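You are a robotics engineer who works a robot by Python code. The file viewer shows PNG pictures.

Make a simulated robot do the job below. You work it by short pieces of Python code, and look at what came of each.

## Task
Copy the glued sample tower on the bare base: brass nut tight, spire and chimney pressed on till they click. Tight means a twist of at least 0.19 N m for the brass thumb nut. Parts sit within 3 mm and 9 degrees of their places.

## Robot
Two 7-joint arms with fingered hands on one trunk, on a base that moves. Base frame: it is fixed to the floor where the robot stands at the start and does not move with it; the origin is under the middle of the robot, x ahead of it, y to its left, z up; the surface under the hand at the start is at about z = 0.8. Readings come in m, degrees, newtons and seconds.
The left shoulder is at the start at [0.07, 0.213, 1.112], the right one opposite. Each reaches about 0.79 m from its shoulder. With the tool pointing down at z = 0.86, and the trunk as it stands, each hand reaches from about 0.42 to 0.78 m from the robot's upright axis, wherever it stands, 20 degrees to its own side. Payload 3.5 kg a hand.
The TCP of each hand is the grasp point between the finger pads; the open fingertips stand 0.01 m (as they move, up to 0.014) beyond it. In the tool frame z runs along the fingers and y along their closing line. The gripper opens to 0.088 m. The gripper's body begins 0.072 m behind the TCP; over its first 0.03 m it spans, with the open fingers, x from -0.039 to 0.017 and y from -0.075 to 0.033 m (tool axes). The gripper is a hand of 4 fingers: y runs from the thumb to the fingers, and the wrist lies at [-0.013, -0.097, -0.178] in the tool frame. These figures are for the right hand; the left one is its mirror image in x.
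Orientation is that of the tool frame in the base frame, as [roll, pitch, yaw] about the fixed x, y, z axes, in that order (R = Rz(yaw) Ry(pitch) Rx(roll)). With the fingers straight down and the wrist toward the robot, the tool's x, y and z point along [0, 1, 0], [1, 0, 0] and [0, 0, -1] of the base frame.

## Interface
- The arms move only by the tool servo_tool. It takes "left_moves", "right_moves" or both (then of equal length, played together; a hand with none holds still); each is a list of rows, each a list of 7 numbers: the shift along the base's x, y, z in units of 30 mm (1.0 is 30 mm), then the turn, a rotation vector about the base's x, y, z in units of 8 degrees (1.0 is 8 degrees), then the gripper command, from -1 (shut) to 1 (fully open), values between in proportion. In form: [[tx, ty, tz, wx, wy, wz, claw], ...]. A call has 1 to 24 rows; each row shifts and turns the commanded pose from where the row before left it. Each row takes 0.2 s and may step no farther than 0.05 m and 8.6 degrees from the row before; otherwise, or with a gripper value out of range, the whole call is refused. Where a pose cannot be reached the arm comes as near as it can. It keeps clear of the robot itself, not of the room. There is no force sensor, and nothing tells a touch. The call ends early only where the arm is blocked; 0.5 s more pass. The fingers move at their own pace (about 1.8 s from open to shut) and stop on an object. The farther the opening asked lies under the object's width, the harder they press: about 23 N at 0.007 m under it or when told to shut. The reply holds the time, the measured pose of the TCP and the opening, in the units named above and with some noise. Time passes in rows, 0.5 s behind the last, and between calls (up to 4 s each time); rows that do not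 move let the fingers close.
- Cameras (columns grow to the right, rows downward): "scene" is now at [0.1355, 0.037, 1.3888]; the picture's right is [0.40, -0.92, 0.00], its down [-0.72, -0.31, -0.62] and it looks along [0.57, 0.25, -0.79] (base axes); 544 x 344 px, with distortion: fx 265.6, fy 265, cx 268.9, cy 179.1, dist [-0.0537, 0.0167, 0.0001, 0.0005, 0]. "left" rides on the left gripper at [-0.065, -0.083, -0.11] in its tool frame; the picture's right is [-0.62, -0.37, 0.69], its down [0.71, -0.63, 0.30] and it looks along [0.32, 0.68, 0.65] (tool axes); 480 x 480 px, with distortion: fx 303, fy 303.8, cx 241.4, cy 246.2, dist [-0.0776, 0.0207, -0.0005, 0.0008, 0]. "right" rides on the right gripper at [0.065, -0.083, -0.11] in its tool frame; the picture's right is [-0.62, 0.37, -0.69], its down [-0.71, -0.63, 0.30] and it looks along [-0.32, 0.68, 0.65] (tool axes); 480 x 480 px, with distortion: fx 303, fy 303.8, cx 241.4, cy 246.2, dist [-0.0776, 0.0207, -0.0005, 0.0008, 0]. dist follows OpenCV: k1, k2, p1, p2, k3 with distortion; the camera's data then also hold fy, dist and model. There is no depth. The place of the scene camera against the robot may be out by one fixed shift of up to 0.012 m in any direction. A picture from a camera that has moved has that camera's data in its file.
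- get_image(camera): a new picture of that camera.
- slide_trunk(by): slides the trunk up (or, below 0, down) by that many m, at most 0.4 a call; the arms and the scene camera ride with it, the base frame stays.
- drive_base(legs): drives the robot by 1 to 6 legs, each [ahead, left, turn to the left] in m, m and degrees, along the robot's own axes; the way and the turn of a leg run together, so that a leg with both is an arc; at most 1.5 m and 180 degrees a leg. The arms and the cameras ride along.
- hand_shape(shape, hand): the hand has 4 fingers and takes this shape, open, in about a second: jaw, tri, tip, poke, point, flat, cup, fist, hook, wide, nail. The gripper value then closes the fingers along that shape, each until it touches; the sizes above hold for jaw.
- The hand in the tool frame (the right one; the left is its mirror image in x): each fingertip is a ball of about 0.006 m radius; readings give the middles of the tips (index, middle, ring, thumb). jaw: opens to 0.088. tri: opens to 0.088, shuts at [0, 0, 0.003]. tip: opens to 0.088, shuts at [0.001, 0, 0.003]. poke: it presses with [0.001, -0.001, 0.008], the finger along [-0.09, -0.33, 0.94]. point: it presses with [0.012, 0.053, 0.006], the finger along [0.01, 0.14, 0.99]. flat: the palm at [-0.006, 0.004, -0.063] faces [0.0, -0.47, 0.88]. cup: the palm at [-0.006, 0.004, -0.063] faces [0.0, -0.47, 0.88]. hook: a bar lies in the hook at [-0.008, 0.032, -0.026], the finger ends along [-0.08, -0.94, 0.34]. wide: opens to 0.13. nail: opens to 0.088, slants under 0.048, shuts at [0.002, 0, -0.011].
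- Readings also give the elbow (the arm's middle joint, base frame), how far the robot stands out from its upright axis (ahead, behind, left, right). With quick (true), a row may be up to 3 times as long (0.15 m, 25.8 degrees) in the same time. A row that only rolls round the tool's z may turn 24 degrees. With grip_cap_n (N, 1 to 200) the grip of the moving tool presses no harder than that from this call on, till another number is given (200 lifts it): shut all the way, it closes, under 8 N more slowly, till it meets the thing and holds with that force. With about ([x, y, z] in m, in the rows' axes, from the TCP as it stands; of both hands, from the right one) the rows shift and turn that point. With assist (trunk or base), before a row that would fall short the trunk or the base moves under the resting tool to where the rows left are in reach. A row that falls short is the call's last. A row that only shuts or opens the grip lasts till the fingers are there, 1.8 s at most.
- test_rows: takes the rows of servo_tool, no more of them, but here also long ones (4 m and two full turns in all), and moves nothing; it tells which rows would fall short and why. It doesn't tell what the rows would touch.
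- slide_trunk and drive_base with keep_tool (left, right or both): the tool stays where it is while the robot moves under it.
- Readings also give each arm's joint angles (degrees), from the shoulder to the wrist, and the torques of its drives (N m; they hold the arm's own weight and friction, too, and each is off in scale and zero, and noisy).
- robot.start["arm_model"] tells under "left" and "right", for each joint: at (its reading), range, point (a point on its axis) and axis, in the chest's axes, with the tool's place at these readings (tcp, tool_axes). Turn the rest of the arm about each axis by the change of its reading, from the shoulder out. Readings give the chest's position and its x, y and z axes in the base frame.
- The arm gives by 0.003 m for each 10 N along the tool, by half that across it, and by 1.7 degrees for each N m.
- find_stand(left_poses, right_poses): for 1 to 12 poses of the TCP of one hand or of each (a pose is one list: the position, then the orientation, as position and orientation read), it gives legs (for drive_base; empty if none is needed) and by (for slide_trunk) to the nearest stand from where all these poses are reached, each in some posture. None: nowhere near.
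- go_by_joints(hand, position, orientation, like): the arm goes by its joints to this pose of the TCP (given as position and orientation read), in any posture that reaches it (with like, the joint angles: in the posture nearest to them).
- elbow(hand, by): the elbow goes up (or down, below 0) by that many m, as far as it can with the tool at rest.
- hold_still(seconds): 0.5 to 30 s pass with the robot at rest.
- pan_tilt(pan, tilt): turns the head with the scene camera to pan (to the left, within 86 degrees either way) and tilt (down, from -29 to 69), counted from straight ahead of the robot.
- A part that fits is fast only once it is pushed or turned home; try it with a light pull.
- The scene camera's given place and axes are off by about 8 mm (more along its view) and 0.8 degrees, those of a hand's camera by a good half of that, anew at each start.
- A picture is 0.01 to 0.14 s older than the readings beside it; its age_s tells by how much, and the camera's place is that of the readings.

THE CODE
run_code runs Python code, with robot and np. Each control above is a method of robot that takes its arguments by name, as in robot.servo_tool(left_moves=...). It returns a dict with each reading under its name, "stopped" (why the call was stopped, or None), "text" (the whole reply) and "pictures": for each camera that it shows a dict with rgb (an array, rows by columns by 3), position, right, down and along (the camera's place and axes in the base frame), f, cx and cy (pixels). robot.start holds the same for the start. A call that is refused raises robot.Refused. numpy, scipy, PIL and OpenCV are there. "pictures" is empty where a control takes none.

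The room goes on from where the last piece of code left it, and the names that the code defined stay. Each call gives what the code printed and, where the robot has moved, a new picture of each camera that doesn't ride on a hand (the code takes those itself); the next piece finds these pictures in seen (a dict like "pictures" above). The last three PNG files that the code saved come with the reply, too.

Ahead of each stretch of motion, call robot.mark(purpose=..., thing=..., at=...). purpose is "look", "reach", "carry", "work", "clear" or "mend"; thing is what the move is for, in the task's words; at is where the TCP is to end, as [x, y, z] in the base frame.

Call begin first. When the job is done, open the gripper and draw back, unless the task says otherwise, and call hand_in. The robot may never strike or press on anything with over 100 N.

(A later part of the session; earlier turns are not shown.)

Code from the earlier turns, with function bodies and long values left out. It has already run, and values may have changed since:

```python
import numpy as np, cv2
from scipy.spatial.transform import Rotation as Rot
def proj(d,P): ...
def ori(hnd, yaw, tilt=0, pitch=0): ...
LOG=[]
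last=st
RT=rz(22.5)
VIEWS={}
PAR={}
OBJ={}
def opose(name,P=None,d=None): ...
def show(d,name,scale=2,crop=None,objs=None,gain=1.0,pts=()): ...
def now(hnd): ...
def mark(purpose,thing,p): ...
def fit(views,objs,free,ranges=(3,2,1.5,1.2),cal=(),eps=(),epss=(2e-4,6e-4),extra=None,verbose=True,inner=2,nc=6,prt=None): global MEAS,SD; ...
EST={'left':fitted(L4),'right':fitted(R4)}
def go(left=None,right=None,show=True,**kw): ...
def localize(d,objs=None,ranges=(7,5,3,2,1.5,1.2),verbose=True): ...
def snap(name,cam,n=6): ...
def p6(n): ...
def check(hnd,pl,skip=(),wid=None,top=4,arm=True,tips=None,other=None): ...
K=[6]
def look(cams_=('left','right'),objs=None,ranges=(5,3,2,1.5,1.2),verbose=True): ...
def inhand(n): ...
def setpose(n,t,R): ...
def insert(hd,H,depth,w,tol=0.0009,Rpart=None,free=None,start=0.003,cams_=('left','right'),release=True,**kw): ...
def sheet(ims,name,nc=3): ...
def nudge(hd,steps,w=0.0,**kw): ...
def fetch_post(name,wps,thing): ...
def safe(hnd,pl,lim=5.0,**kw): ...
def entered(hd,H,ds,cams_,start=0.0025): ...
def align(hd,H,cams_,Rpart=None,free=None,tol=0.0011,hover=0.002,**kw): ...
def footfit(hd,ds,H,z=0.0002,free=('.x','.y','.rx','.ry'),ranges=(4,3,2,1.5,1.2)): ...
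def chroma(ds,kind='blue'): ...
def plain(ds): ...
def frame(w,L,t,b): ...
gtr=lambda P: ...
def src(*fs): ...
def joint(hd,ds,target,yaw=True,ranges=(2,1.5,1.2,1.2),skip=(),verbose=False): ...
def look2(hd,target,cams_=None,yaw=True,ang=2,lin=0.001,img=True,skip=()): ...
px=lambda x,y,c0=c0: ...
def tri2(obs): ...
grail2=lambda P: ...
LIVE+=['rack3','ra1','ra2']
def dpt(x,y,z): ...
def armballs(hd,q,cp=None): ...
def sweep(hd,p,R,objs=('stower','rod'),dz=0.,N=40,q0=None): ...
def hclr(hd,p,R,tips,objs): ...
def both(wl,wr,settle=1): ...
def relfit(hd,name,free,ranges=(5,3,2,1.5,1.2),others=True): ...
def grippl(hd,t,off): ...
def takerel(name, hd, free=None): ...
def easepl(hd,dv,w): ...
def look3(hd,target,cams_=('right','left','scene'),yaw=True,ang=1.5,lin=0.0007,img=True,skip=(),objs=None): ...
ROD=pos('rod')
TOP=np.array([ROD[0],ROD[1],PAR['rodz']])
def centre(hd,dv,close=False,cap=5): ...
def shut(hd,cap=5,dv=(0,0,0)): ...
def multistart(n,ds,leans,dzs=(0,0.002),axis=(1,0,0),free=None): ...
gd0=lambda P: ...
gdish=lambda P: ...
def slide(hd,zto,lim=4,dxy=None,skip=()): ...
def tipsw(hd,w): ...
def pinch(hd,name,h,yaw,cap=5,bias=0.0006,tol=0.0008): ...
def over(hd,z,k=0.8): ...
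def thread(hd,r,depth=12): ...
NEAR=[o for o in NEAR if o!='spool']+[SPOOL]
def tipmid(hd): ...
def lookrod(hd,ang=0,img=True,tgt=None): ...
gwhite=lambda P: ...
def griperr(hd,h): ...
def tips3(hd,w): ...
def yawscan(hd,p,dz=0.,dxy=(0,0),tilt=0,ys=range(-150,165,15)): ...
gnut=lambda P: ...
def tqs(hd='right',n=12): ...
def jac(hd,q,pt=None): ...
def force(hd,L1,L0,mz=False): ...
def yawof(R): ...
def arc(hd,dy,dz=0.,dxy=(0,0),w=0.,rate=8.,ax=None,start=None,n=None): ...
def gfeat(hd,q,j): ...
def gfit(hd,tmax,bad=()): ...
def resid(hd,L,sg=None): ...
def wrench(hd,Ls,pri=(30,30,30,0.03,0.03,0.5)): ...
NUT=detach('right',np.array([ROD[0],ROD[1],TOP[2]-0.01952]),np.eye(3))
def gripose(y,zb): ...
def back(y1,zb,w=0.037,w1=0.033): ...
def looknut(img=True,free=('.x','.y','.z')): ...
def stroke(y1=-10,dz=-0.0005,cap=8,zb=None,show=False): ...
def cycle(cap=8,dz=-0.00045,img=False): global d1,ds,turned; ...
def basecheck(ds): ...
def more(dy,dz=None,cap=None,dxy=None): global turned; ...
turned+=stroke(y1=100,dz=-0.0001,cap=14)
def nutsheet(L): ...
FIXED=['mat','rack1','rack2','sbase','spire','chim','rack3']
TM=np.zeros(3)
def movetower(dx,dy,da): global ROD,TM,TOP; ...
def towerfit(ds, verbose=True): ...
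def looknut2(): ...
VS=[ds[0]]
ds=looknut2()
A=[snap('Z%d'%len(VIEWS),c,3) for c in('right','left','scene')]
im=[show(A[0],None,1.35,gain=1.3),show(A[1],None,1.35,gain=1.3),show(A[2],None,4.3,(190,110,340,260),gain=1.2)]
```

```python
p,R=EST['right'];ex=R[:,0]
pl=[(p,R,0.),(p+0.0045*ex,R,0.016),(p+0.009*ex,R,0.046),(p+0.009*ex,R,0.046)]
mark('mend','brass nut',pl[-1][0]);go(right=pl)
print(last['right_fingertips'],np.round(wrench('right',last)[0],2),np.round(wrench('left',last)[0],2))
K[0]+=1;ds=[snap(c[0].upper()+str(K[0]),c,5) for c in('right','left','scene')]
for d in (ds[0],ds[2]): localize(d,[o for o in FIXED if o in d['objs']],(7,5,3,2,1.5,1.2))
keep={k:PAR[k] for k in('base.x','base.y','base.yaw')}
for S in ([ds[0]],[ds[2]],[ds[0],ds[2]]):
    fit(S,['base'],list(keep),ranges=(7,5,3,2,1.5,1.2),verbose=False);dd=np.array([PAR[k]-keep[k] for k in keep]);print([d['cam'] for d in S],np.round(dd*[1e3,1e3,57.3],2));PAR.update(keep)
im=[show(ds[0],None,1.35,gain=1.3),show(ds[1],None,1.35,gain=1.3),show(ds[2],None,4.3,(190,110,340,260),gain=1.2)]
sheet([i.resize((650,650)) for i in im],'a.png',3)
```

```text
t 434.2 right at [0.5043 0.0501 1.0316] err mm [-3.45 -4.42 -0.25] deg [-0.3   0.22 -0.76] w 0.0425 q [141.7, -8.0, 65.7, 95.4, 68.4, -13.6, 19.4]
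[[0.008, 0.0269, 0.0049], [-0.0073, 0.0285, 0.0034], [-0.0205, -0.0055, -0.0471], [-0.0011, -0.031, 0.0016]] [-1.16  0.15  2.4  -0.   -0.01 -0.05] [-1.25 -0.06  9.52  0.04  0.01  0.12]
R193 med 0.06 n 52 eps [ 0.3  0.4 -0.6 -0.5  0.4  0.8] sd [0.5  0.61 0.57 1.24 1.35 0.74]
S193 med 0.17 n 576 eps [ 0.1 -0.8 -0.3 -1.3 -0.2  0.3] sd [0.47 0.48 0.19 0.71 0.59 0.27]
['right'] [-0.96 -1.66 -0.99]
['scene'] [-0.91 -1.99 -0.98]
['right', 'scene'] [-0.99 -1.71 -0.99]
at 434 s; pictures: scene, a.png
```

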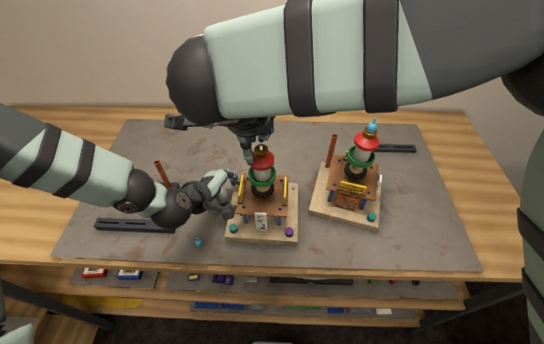

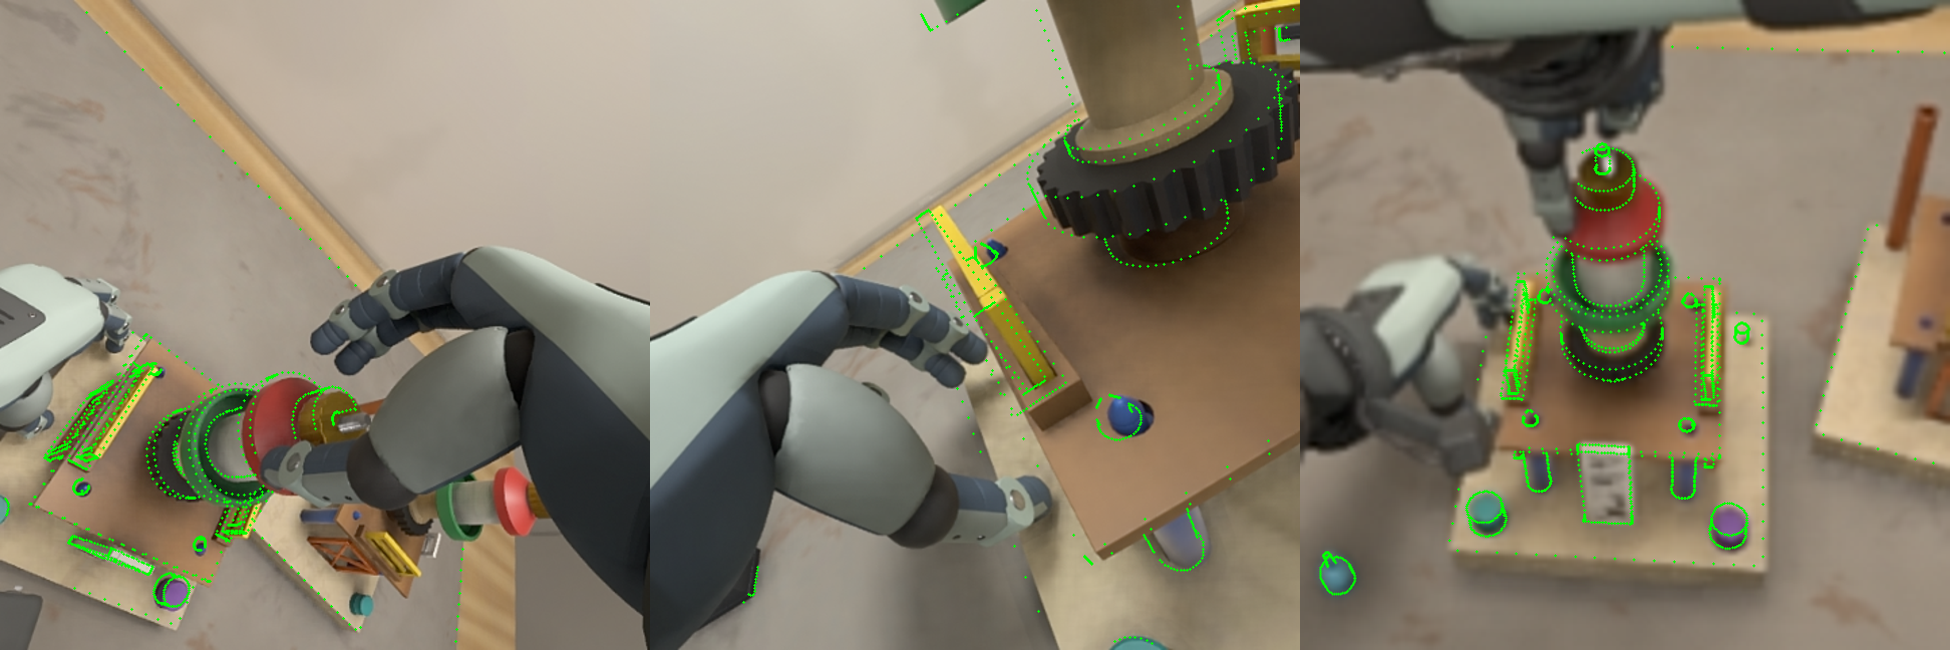

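```python
movetower(-0.0013,-0.0015,np.radians(-0.85));setpose(NUT,np.array([ROD[0],ROD[1],TOP[2]-0.0233]),np.eye(3))
ds=looknut2()
print(TM*[1e3,1e3,57.3])
seen_y=set()
for L in LOG[-45:]:
    y=round(yawof(RT.T@Rot.from_euler('xyz',L['right_orientation'],degrees=True).as_matrix())/12)*12
    if y in seen_y: continue
    seen_y.add(y);print(y,np.round(wrench('right',L,pri=(30,30,30,0.06,0.06,0.5))[1],3))
for L in LOG[-14:]: print(L['clock'],round(yawof(RT.T@Rot.from_euler('xyz',L['right_orientation'],degrees=True).as_matrix())),np.round(wrench('right',L,pri=(30,30,30,0.06,0.06,0.5))[0],2))
```

```text
nut rel TOP [  0.63   0.45 -23.4 ] in tool [-14.16  -2.36   9.68] yaw -9.47
base moved mm 0.36 -0.42 deg -0.12
[-0.05   -0.4    -2.0301]
84 [0.368 0.449 0.577 0.057 0.057 0.046]
144 [0.466 0.382 0.491 0.059 0.059 0.046]
96 [0.365 0.414 0.515 0.058 0.057 0.048]
-12 [0.45  0.296 0.579 0.058 0.057 0.051]
60 [0.378 0.418 0.558 0.058 0.057 0.048]
24 [0.434 0.354 0.595 0.058 0.057 0.05 ]
36 [0.42  0.383 0.59  0.058 0.057 0.05 ]
408.0 145 [-0.1   0.09  1.78  0.04 -0.02 -0.1 ]
410.3 100 [-0.59 -1.69 -0.77  0.   -0.02 -0.04]
412.1 64 [ 1.13 -0.69 -1.33  0.02  0.01 -0.03]
413.8 27 [ 1.6   0.57 -2.71  0.04  0.05  0.1 ]
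416.1 -10 [-1.73  1.71  1.94 -0.02 -0.01 -0.08]
420.4 145 [ 0.3  -0.58  1.23  0.03 -0.03 -0.02]
422.7 100 [-2.47  1.49 -1.11 -0.   -0.01  0.03]
424.3 64 [-2.5   1.46 -1.87  0.04  0.03  0.13]
425.4 38 [-0.32  3.36 -2.47  0.02  0.03  0.21]
428.5 38 [-0.06  3.64 -2.39  0.04  0.01  0.17]
429.9 38 [ 2.3   2.98 -2.08  0.03  0.    0.12]
431.1 19 [ 0.69  4.28 -1.33  0.04  0.05  0.24]
432.5 -10 [ 5.44  4.71 -1.17  0.01  0.06  0.11]
434.2 -10 [-1.25  0.15  2.36 -0.   -0.03 -0.05]
at 434 s; pictures: none, as the robot has not moved
```

```python
p,R=EST['right'];y0=yawof(R);zb=TOP[2]-0.0233;p1,R1=gripose(105,zb);pm=gripose(48,zb)[0]
pl=[(p,R,0.046),(p+0.5*(pm-p),ori('right',y0+5),0.046),(pm,ori('right',y0+13),0.046)]
N=5
for i in range(1,N+1): pl.append((pm,ori('right',y0+13+(97-y0-13)*i/N),0.046 if i<3 else 0.037))
pl+=[(p1,R1,0.037)]*2
check('right',pl,top=4,skip=('rod',))
mark('mend','brass nut',p1);go(right=pl)
B=[last];print(np.round(wrench('right',last)[0],2),np.round(wrench('left',last)[0],2))
ds=looknut2();VS=[ds[0]];nutsheet(VS)
```

```text
right rows 9 margin 18 err 0.0000 [('nut_2', 6.8, 4, 21), ('cone_4', 10.7, 7, 21), ('white_2', 21.0, 7, 21), ('dish_2', 60.1, 1, 21)]
t 436.9 right at [0.4956 0.0374 1.0306] err mm [-1.48  1.09 -1.18] deg [-0.13  0.35 -0.07] w 0.0378 q [129.0, 14.1, 56.8, 85.4, 20.6, -52.8, -90.4]
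[ 0.37 -0.57  1.03  0.   -0.01 -0.01] [-0.9   0.27  8.52  0.05  0.02  0.17]
nut rel TOP [  0.24   0.19 -23.3 ] in tool [-2.57 -1.06  8.1 ] yaw 105.13
base moved mm 0.44 -0.44 deg -0.13
at 437 s; pictures: scene, a.png
```

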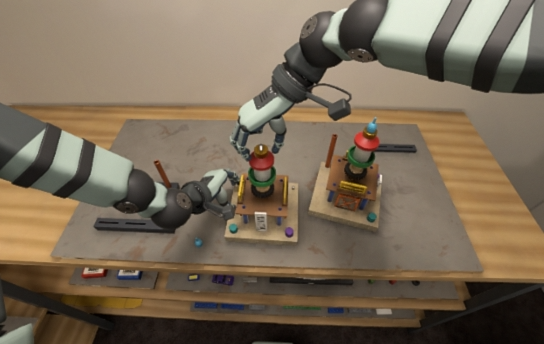

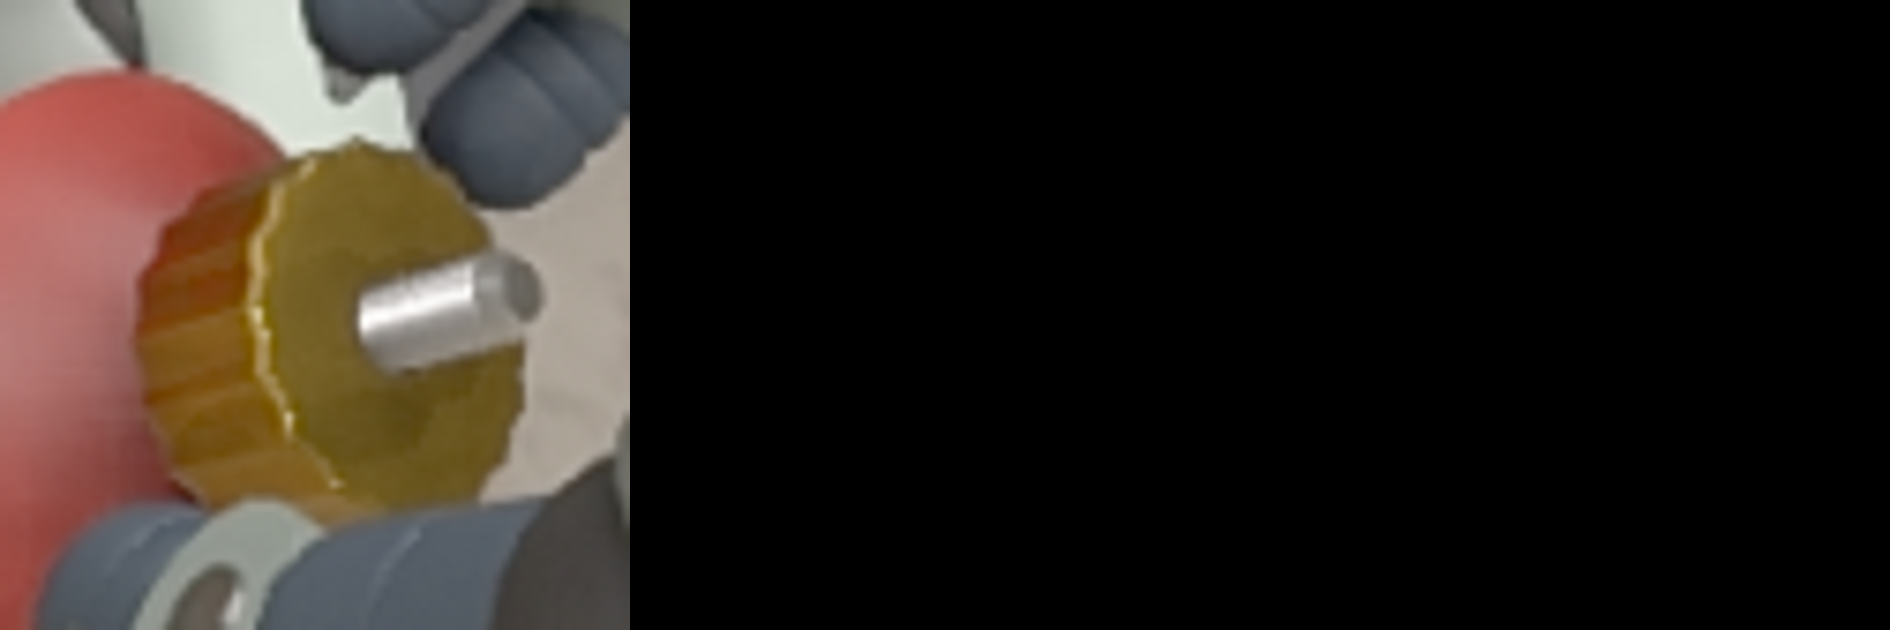

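```python
p,R=EST['right'];t=opose(NUT)[0];q=t-R@np.array([-0.0008,-0.0003,0.0092]);print((q-p)*1e3)
mark('work','brass nut',q)
go(right=[(p,R,0.037),(q,R,0.0),(q,R,0.0)],grip_cap_n=18);print(last['right_fingertips'],np.round(wrench('right',last)[0],2));B.append(last)
ds=looknut2();VS.append(ds[0])
def turn(dy,tgt=(-0.0012,-0.0003),k=0.6):
    global turned,ds
    p,R=EST['right'];t=opose(NUT)[0];e=R@np.r_[(R.T@(t-p))[:2]-tgt,0];e=np.clip(k*e,-0.0012,0.0012)
    pl=arc('right',dy,dz=0,dxy=e[:2],ax=t[:2],rate=6);mark('work','brass nut',pl[-1][0]);go(right=pl,show=False);turned+=dy
    print('t',last['clock'],'corr',np.round(e*1e3,1),'w',last['right_grip_width'],'wrench',np.round(wrench('right',last)[0],2),'resid',np.round(resid('right',last),2));print('   ',last['right_fingertips'],'left',np.round(wrench('left',last)[0],2))
    ds=looknut2();VS.append(ds[0]);nutsheet(VS[-6:])
turn(-16)
```

```text
[ 1.9122 -0.2688  1.095 ]
t 437.8 right at [0.4971 0.0374 1.0312] err mm [-0.64  0.77 -0.29] deg [ 0.05  0.09 -0.19] w 0.0224 q [129.0, 13.8, 56.7, 84.7, 20.6, -53.2, -90.4]
[[0.0065, 0.0163, 0.0043], [-0.0087, 0.0175, 0.0024], [-0.0204, -0.0062, -0.0461], [-0.0007, -0.0188, 0.0023]] [ 0.09 -0.06 -0.51 -0.   -0.    0.04]
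nut rel TOP [  0.49   0.45 -23.7 ] in tool [-0.43 -0.86  9.9 ] yaw 105.10
base moved mm 0.45 -0.45 deg -0.14
t 439.1 corr [-0.4 -0.4  0. ] w 0.0178 wrench [-1.95  3.1  -1.41  0.   -0.    0.05] resid [ 0.59  1.17 -0.8  -1.44  0.49  0.28 -0.04]
    [[0.0079, 0.0127, 0.003], [-0.0067, 0.0153, 0.0037], [-0.0203, -0.0058, -0.0518], [-0.0033, -0.0158, 0.0018]] left [-1.1   0.35  8.96  0.02  0.03  0.11]
nut rel TOP [  0.76   0.64 -24.04] in tool [-1.95  0.34 10.24] yaw 89.22
base moved mm 0.38 -0.34 deg -0.02
at 439 s; pictures: scene, a.png
```

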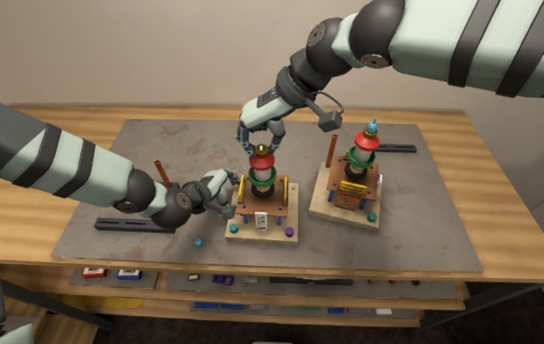

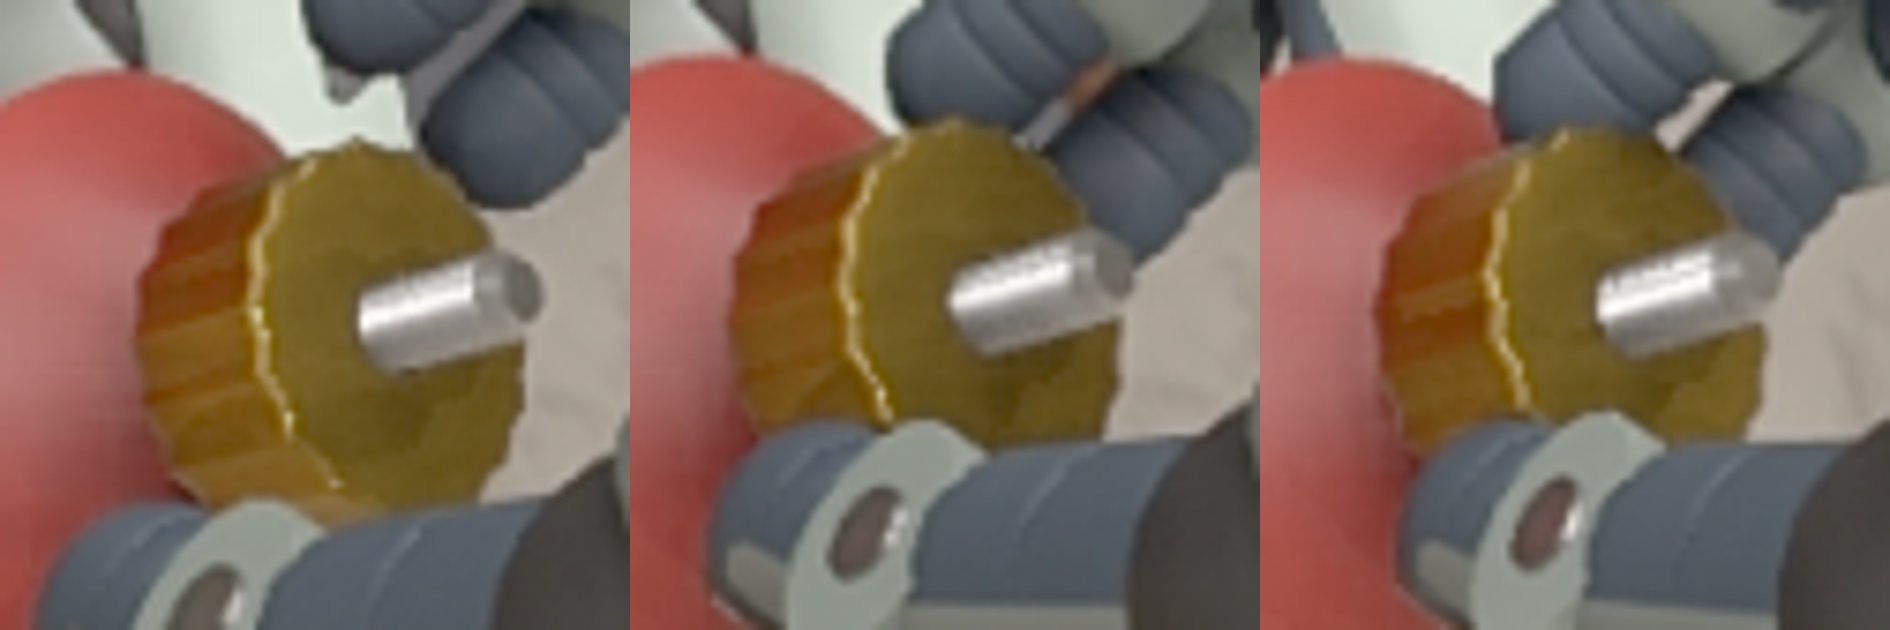

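```python
turn(-16)
```

```text
t 440.4 corr [ 0.5  0.4 -0. ] w 0.0177 wrench [-1.33  0.99 -3.18  0.01  0.    0.26] resid [ 1.63  0.64  0.47 -1.5   0.05  0.48  0.17]
    [[0.0079, 0.0127, 0.003], [-0.0067, 0.0153, 0.0037], [-0.0212, -0.0038, -0.0548], [-0.0033, -0.0158, 0.0018]] left [-0.36  0.18  7.57  0.03  0.01  0.06]
nut rel TOP [  0.75   0.27 -23.96] in tool [-1.58 -0.21  9.97] yaw 73.35
base moved mm 0.44 -0.38 deg -0.1
at 440 s; pictures: scene, a.png
```

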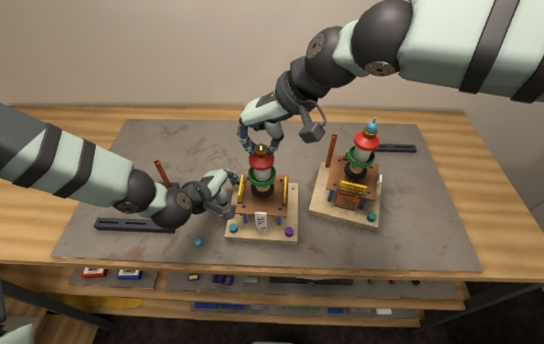

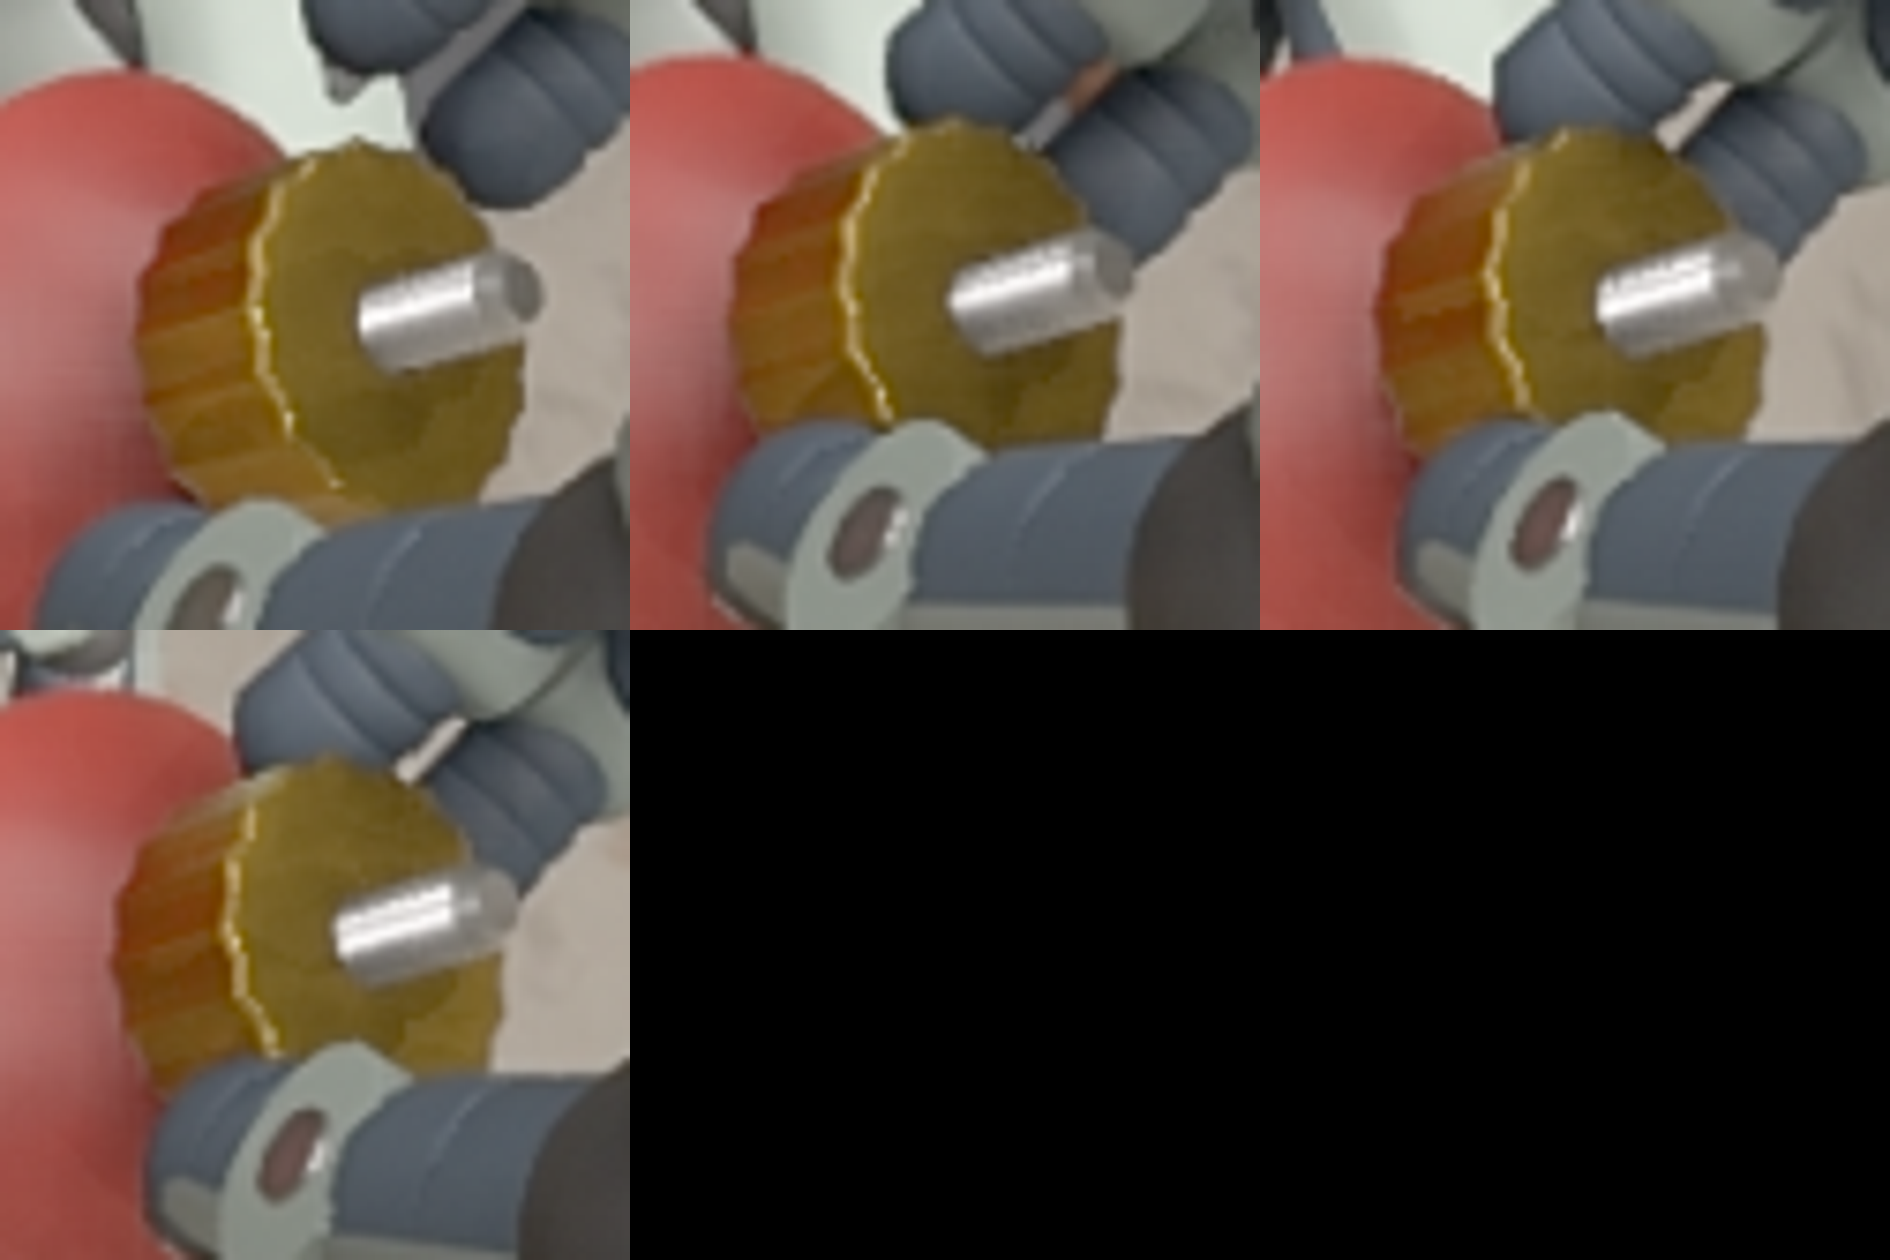

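```python
from scipy.ndimage import map_coordinates
import PIL.Image as PI, PIL.ImageDraw as PD_
def unwrap(d,refit=True):
    if refit:
        keep={k:PAR[k] for k in p6(NUT)};fit([d],[NUT],[NUT+'.x',NUT+'.y'],ranges=(4,3,2,1.5),verbose=False);t=opose(NUT)[0];PAR.update(keep)
    else: t=opose(NUT)[0]
    p,R=d['tool']['right'];y=yawof(R);ph=np.radians(np.arange(0,360,0.25))
    # profile: up the side, then inward over the top face
    prof=[(0.0125,z) for z in np.linspace(-0.002,0.0116,60)]+[(r,0.0116) for r in np.linspace(0.0145,0.008,50)]
    X=np.array([[t+[r*np.cos(a+np.radians(y)),r*np.sin(a+np.radians(y)),z] for a in ph] for r,z in prof[::-1]]);uv=proj(d,X.reshape(-1,3))
    im=np.asarray(d['rgb'],float);o=np.stack([map_coordinates(im[...,c],[uv[:,1],uv[:,0]],order=3) for c in range(3)],-1).reshape(len(prof),len(ph),3)
    return np.clip(o*1.8,0,255).astype(np.uint8),y
def strips(L):
    rows=[]
    for d in L:
        o,y=unwrap(d);im=PI.fromarray(o).resize((1440,200));dr=PD_.Draw(im);dr.text((4,4),'%s yaw %.1f'%(d['name'],y),fill='white')
        for a in range(0,360,15): dr.line([(a*4,194),(a*4,200)],fill='cyan')
        rows.append(np.array(im))
    PI.fromarray(np.vstack(rows)).save('a.png')
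strips(VS)
```

```text
at 440 s; pictures: a.png
```

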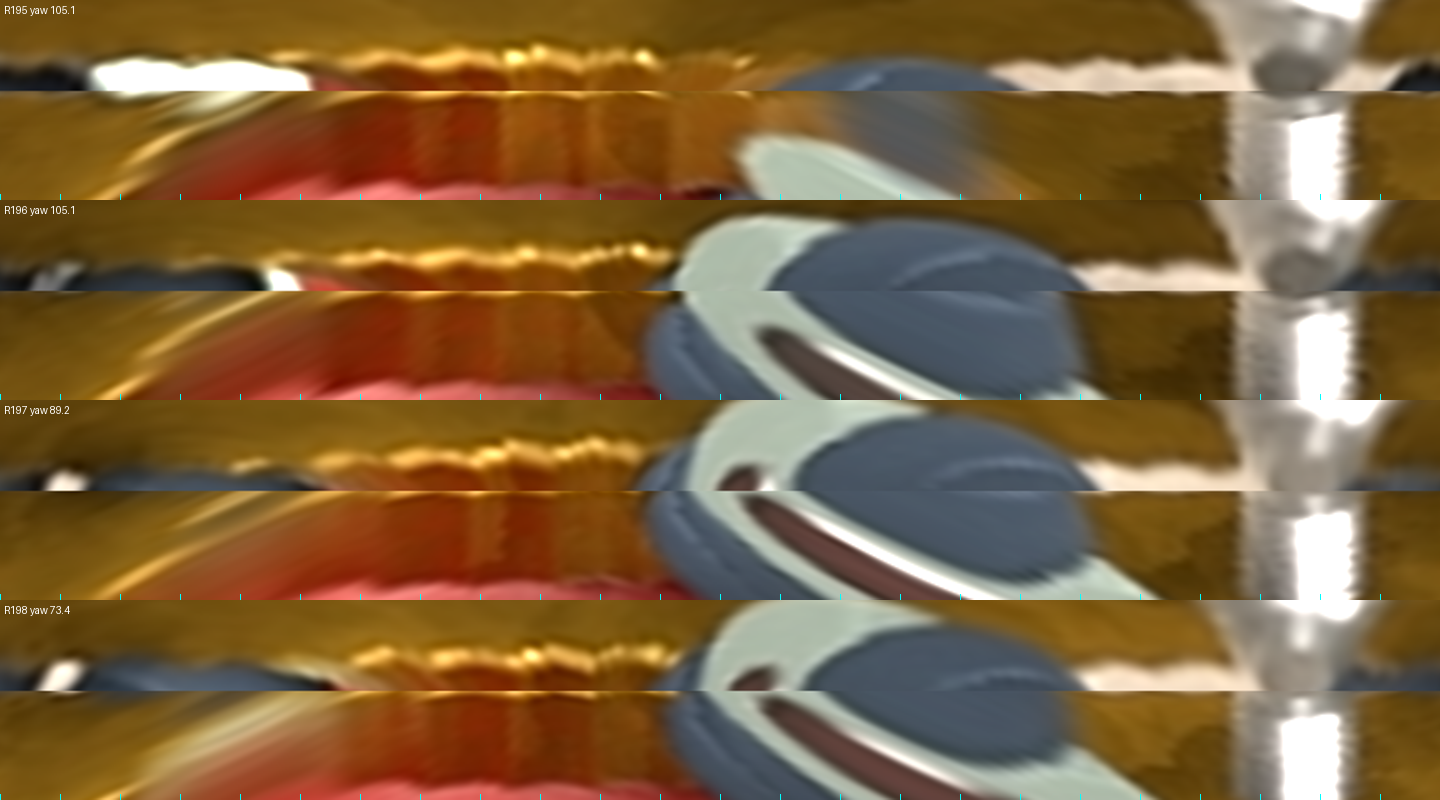

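```python
turn(-18);strips(VS[1:])
```

```text
t 441.6 corr [ 0.2 -0.  -0. ] w 0.0106 wrench [-2.97  9.94 -3.26  0.01  0.01  0.04] resid [ 1.35  2.99 -2.2  -1.7   2.16  0.57 -0.26]
    [[0.0075, 0.0058, 0.0021], [-0.008, 0.0114, 0.0018], [-0.0212, -0.0038, -0.0548], [0.011, 0.0008, -0.0026]] left [-2.36  0.81 10.13  0.04  0.03  0.17]
nut rel TOP [  0.92  -0.98 -24.59] in tool [-7.09 -6.36 11.26] yaw 54.80
base moved mm 0.91 -1.33 deg -0.25
at 442 s; pictures: scene, a.png
```

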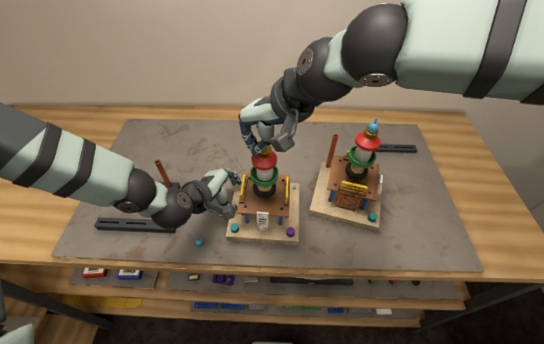

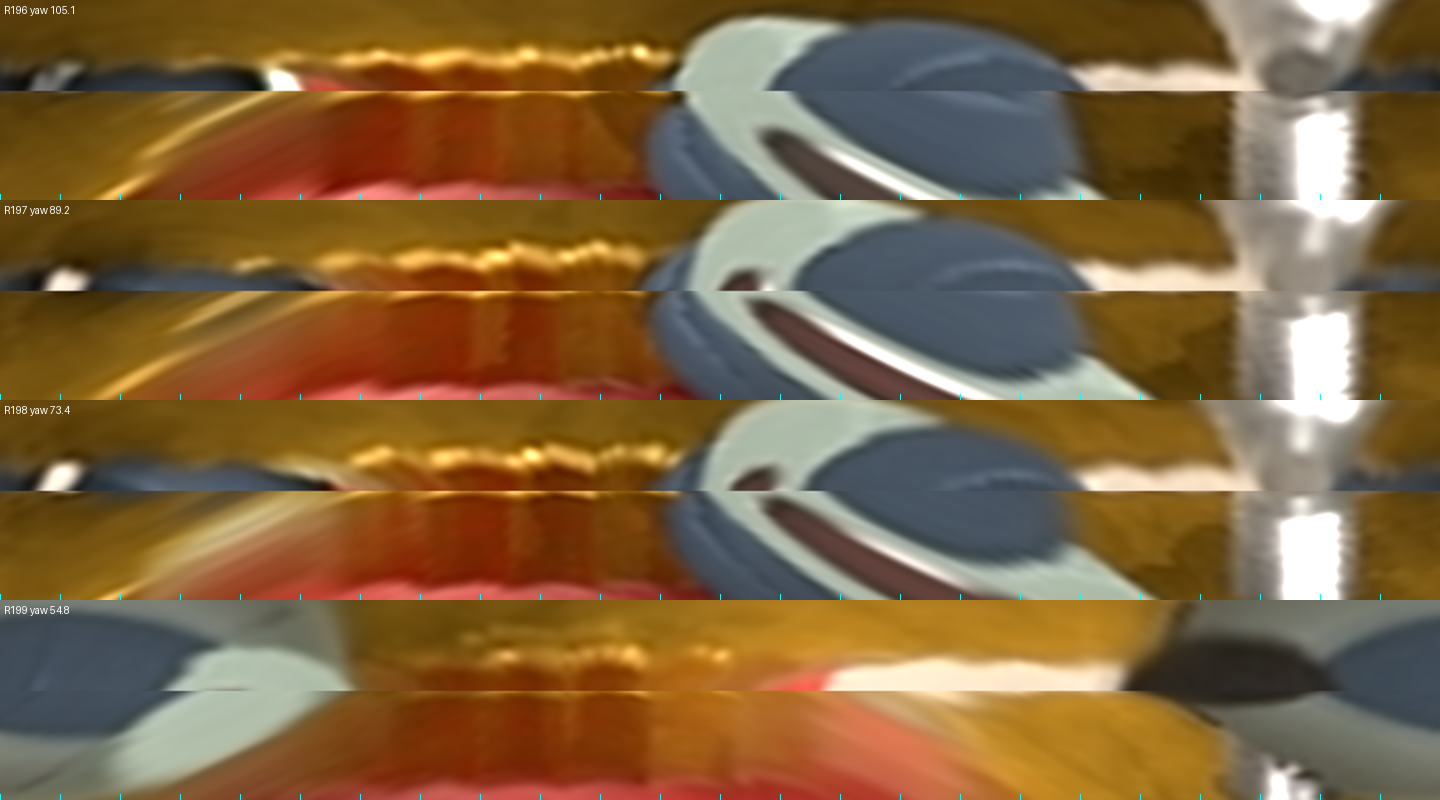

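```python
p,R=now('right')[0],EST['right'][1];p=EST['right'][0];ex,ey=R[:,0],R[:,1]
pl=[(p,R,0.),(p+0.003*ex+0.0015*ey,R,0.008),(p+0.0065*ex+0.003*ey,R,0.012),(p+0.010*ex+0.003*ey,R,0.018),(p+0.012*ex+0.002*ey,R,0.028),(p+0.012*ex+0.001*ey,R,0.046),(p+0.012*ex+0.001*ey,R,0.046)]
mark('mend','brass nut',pl[-1][0]);go(right=pl)
print(last['right_fingertips'],np.round(wrench('right',last)[0],2),np.round(wrench('left',last)[0],2))
def retrack(cams=('right','scene'),apply=True):
    K[0]+=1;ds=[snap(c[0].upper()+str(K[0]),c,5) for c in cams]
    for d in ds: localize(d,[o for o in FIXED if o in d['objs'] and o in LIVE],(7,5,3,2,1.5,1.2))
    keep={k:PAR[k] for k in('base.x','base.y','base.yaw')}
    for S in [[d] for d in ds]+[ds]:
        fit(S,['base'],list(keep),ranges=(7,5,3,2,1.5,1.2),verbose=False);dd=np.array([PAR[k]-keep[k] for k in keep]);print([d['cam'] for d in S],np.round(dd*[1e3,1e3,57.3],2));PAR.update(keep)
    dd=dd-[0.0003,-0.0002,-0.002]
    if apply: movetower(*dd)
    return ds
ds=retrack();dl=snap('H%d'%len(VIEWS),'left',3)
im=[show(ds[0],None,1.35,gain=1.3),show(dl,None,1.35,gain=1.3),show(ds[1],None,4.3,(190,110,340,260),gain=1.2)]
sheet([i.resize((650,650)) for i in im],'a.png',3)
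```

```text
t 443.8 right at [0.4888 0.0456 1.0307] err mm [ 0.91 -6.76 -1.65] deg [0.09 0.24 0.03] w 0.0439 q [134.8, 18.0, 64.5, 106.1, 36.1, -14.4, -44.1]
[[0.0065, 0.029, 0.0028], [-0.0073, 0.0288, 0.0034], [-0.0208, -0.0058, -0.0476], [-0.0001, -0.0289, 0.0021]] [ 0.74  0.63 -0.95  0.01 -0.   -0.01] [-0.77 -2.63  6.34  0.05  0.04  0.29]
R200 med 0.15 n 327 eps [ 1.3  1.6  0.3 -1.  -0.5 -0.3] sd [0.24 0.26 0.13 0.57 0.56 0.41]
S200 med 0.16 n 583 eps [ 0.1 -0.9 -0.2 -1.4 -0.2  0.2] sd [0.47 0.45 0.2  0.67 0.59 0.26]
['right'] [ 0.68 -1.47 -0.11]
['scene'] [ 0.47 -1.37  0.01]
['right', 'scene'] [ 0.66 -1.46 -0.09]
at 444 s; pictures: scene, a.png
```

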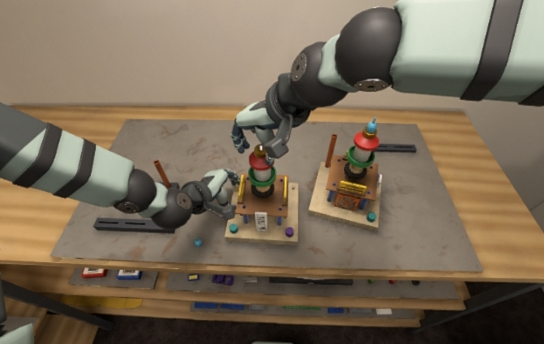

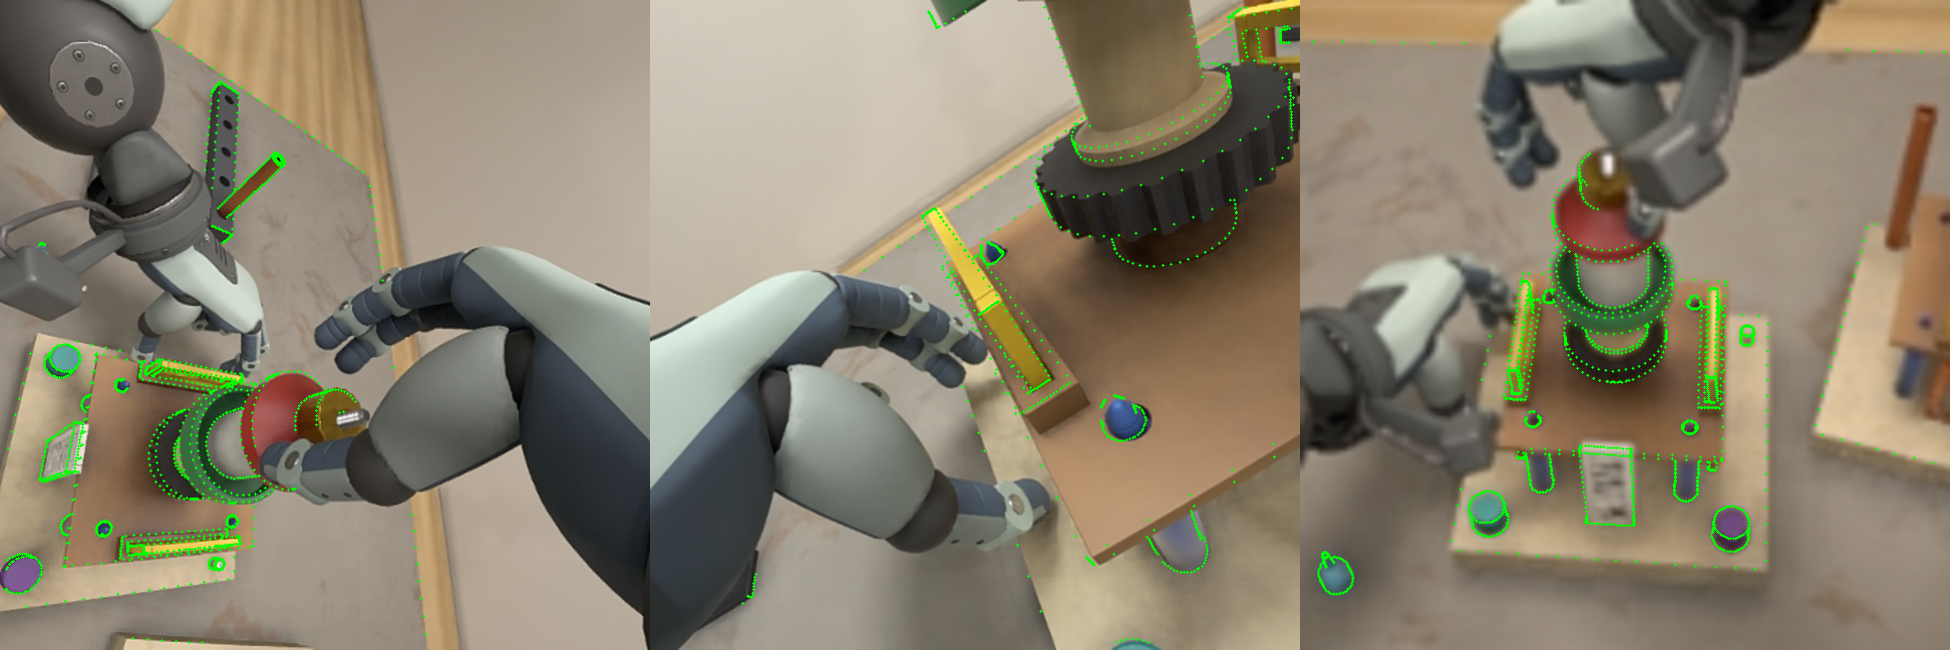

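```python
ds=looknut2()
names=[k for k in VIEWS if VIEWS[k]['cam']=='right'];names=names[names.index('R181'):] if 'R181' in names else names[-24:]
print([(k,round(yawof(VIEWS[k]['tool']['right'][1]),1)) for k in names])
def unwrapw(d):
    # nut placed from the picture alone, near where the hand holds it
    p,R=d['tool']['right'];keep=(OBJ[NUT]['p0'].copy(),{k:PAR[k] for k in p6(NUT)});best=None
    for dx,dy in((0,0),(0.002,0),(-0.002,0),(0,0.002),(0,-0.002),(0.002,0.002)):
        setpose(NUT,np.array([ROD[0]+dx,ROD[1]+dy,TOP[2]-0.0233]),np.eye(3))
        try: fit([d],[NUT],[NUT+'.x',NUT+'.y'],ranges=(5,3,2,1.5),verbose=False)
        except Exception: continue
        r_=np.concatenate([m['r'] for m in MEAS]);s=(np.abs(r_)<0.5).sum()
        if best is None or s>best[0]: best=(s,opose(NUT)[0])
    OBJ[NUT]['p0']=keep[0];PAR.update(keep[1]);t=best[1];y=yawof(R);a0=y+80
    ph=np.radians(a0+np.arange(0,100,0.125));prof=[(0.0125,z) for z in np.linspace(-0.002,0.0135,70)]
    X=np.array([[t+[r*np.cos(a),r*np.sin(a),z] for a in ph] for r,z in prof[::-1]]);uv=proj(d,X.reshape(-1,3))
    im=np.asarray(d['rgb'],float);o=np.stack([map_coordinates(im[...,c],[uv[:,1],uv[:,0]],order=3) for c in range(3)],-1).reshape(len(prof),len(ph),3)
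    g=o[18:55,:,1].mean(0)+o[18:55,:,0].mean(0);g=np.log(g+5);dg=np.gradient(g)*np.hanning(len(g))**0.5
    c=(dg*np.exp(1j*16*ph)).sum();return np.clip(o*1.8,0,255).astype(np.uint8),y,np.degrees(np.angle(c))/16%22.5,abs(c)
rows=[]
for k in names:
    d=VIEWS[k]
    if NUT not in d['objs']: continue
    o,y,phs,amp=unwrapw(d);im=PI.fromarray(o).resize((800,80));dr=PD_.Draw(im);dr.text((4,4),'%s yaw %.1f phase %.1f'%(k,y,phs),fill='white')
    for a in np.arange(phs-22.5*20,phs+22.5*30,22.5):
        x=(a-y-80)*8
        if 0<x<800: dr.line([(x,70),(x,80)],fill='cyan')
    rows.append(np.array(im));print(k,'yaw %.1f world phase %.1f hand phase %.1f amp %.2f'%(y,phs,(phs-y)%22.5,amp))
PI.fromarray(np.vstack(rows)).save('a.png')
```

```text
nut rel TOP [  0.77   0.41 -23.53] in tool [-12.75  -2.06   8.9 ] yaw 54.79
base moved mm 0.19 -0.16 deg -0.02
[('R181', np.float64(-10.1)), ('R182', np.float64(144.8)), ('R183', np.float64(100.3)), ('N392', np.float64(63.9)), ('N393', np.float64(26.9)), ('N394', np.float64(-10.0)), ('R184', np.float64(-9.9)), ('R185', np.float64(144.9)), ('N401', np.float64(100.0)), ('N402', np.float64(63.6)), ('R186', np.float64(63.9)), ('R187', np.float64(38.8)), ('R188', np.float64(39.0)), ('R190', np.float64(38.3)), ('R191', np.float64(19.2)), ('R192', np.float64(-8.8)), ('Z420', np.float64(-9.7)), ('R193', np.float64(-9.6)), ('R194', np.float64(-9.5)), ('R195', np.float64(105.1)), ('R196', np.float64(105.1)), ('R197', np.float64(89.2)), ('R198', np.float64(73.4)), ('R199', np.float64(54.8)), ('R200', np.float64(54.8)), ('R201', np.float64(54.8))]
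R181 yaw -10.1 world phase 21.6 hand phase 9.2 amp 0.52
R182 yaw 144.8 world phase 12.3 hand phase 2.5 amp 0.17
R183 yaw 100.3 world phase 5.2 hand phase 17.4 amp 0.33
N392 yaw 63.9 world phase 7.6 hand phase 11.2 amp 0.28
N393 yaw 26.9 world phase 11.5 hand phase 7.2 amp 0.54
N394 yaw -10.0 world phase 20.5 hand phase 8.0 amp 0.46
R184 yaw -9.9 world phase 20.6 hand phase 8.0 amp 0.45
R185 yaw 144.9 world phase 13.2 hand phase 3.3 amp 0.11
N401 yaw 100.0 world phase 2.5 hand phase 15.0 amp 0.18
N402 yaw 63.6 world phase 8.7 hand phase 12.6 amp 0.52
R186 yaw 63.9 world phase 8.9 hand phase 12.6 amp 0.52
R187 yaw 38.8 world phase 19.3 hand phase 2.9 amp 0.75
R188 yaw 39.0 world phase 11.2 hand phase 17.3 amp 0.71
R190 yaw 38.3 world phase 12.0 hand phase 18.7 amp 0.70
R191 yaw 19.2 world phase 17.9 hand phase 21.2 amp 0.78
R192 yaw -8.8 world phase 8.3 hand phase 17.1 amp 0.20
Z420 yaw -9.7 world phase 9.4 hand phase 19.0 amp 0.61
R193 yaw -9.6 world phase 10.3 hand phase 19.9 amp 0.63
R194 yaw -9.5 world phase 10.4 hand phase 19.8 amp 0.64
R195 yaw 105.1 world phase 2.7 hand phase 10.0 amp 0.66
R196 yaw 105.1 world phase 0.7 hand phase 8.1 amp 0.30
R197 yaw 89.2 world phase 2.2 hand phase 3.0 amp 0.33
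R198 yaw 73.4 world phase 17.8 hand phase 11.9 amp 0.40
R199 yaw 54.8 world phase 12.6 hand phase 2.8 amp 0.39
R200 yaw 54.8 world phase 10.8 hand phase 1.0 amp 0.47
R201 yaw 54.8 world phase 11.0 hand phase 1.2 amp 0.47
at 444 s; pictures: none, as the robot has not moved
```

```python
rr=[np.array(PI.fromarray(r_).resize((960,130))) for r_ in rows]
n=(len(rr)+1)//2;rr+= [np.zeros_like(rr[0])]*(2*n-len(rr))
PI.fromarray(np.hstack([np.vstack(rr[:n]),np.vstack(rr[n:])])).save('a.png')
```

```text
at 444 s; pictures: a.png
```

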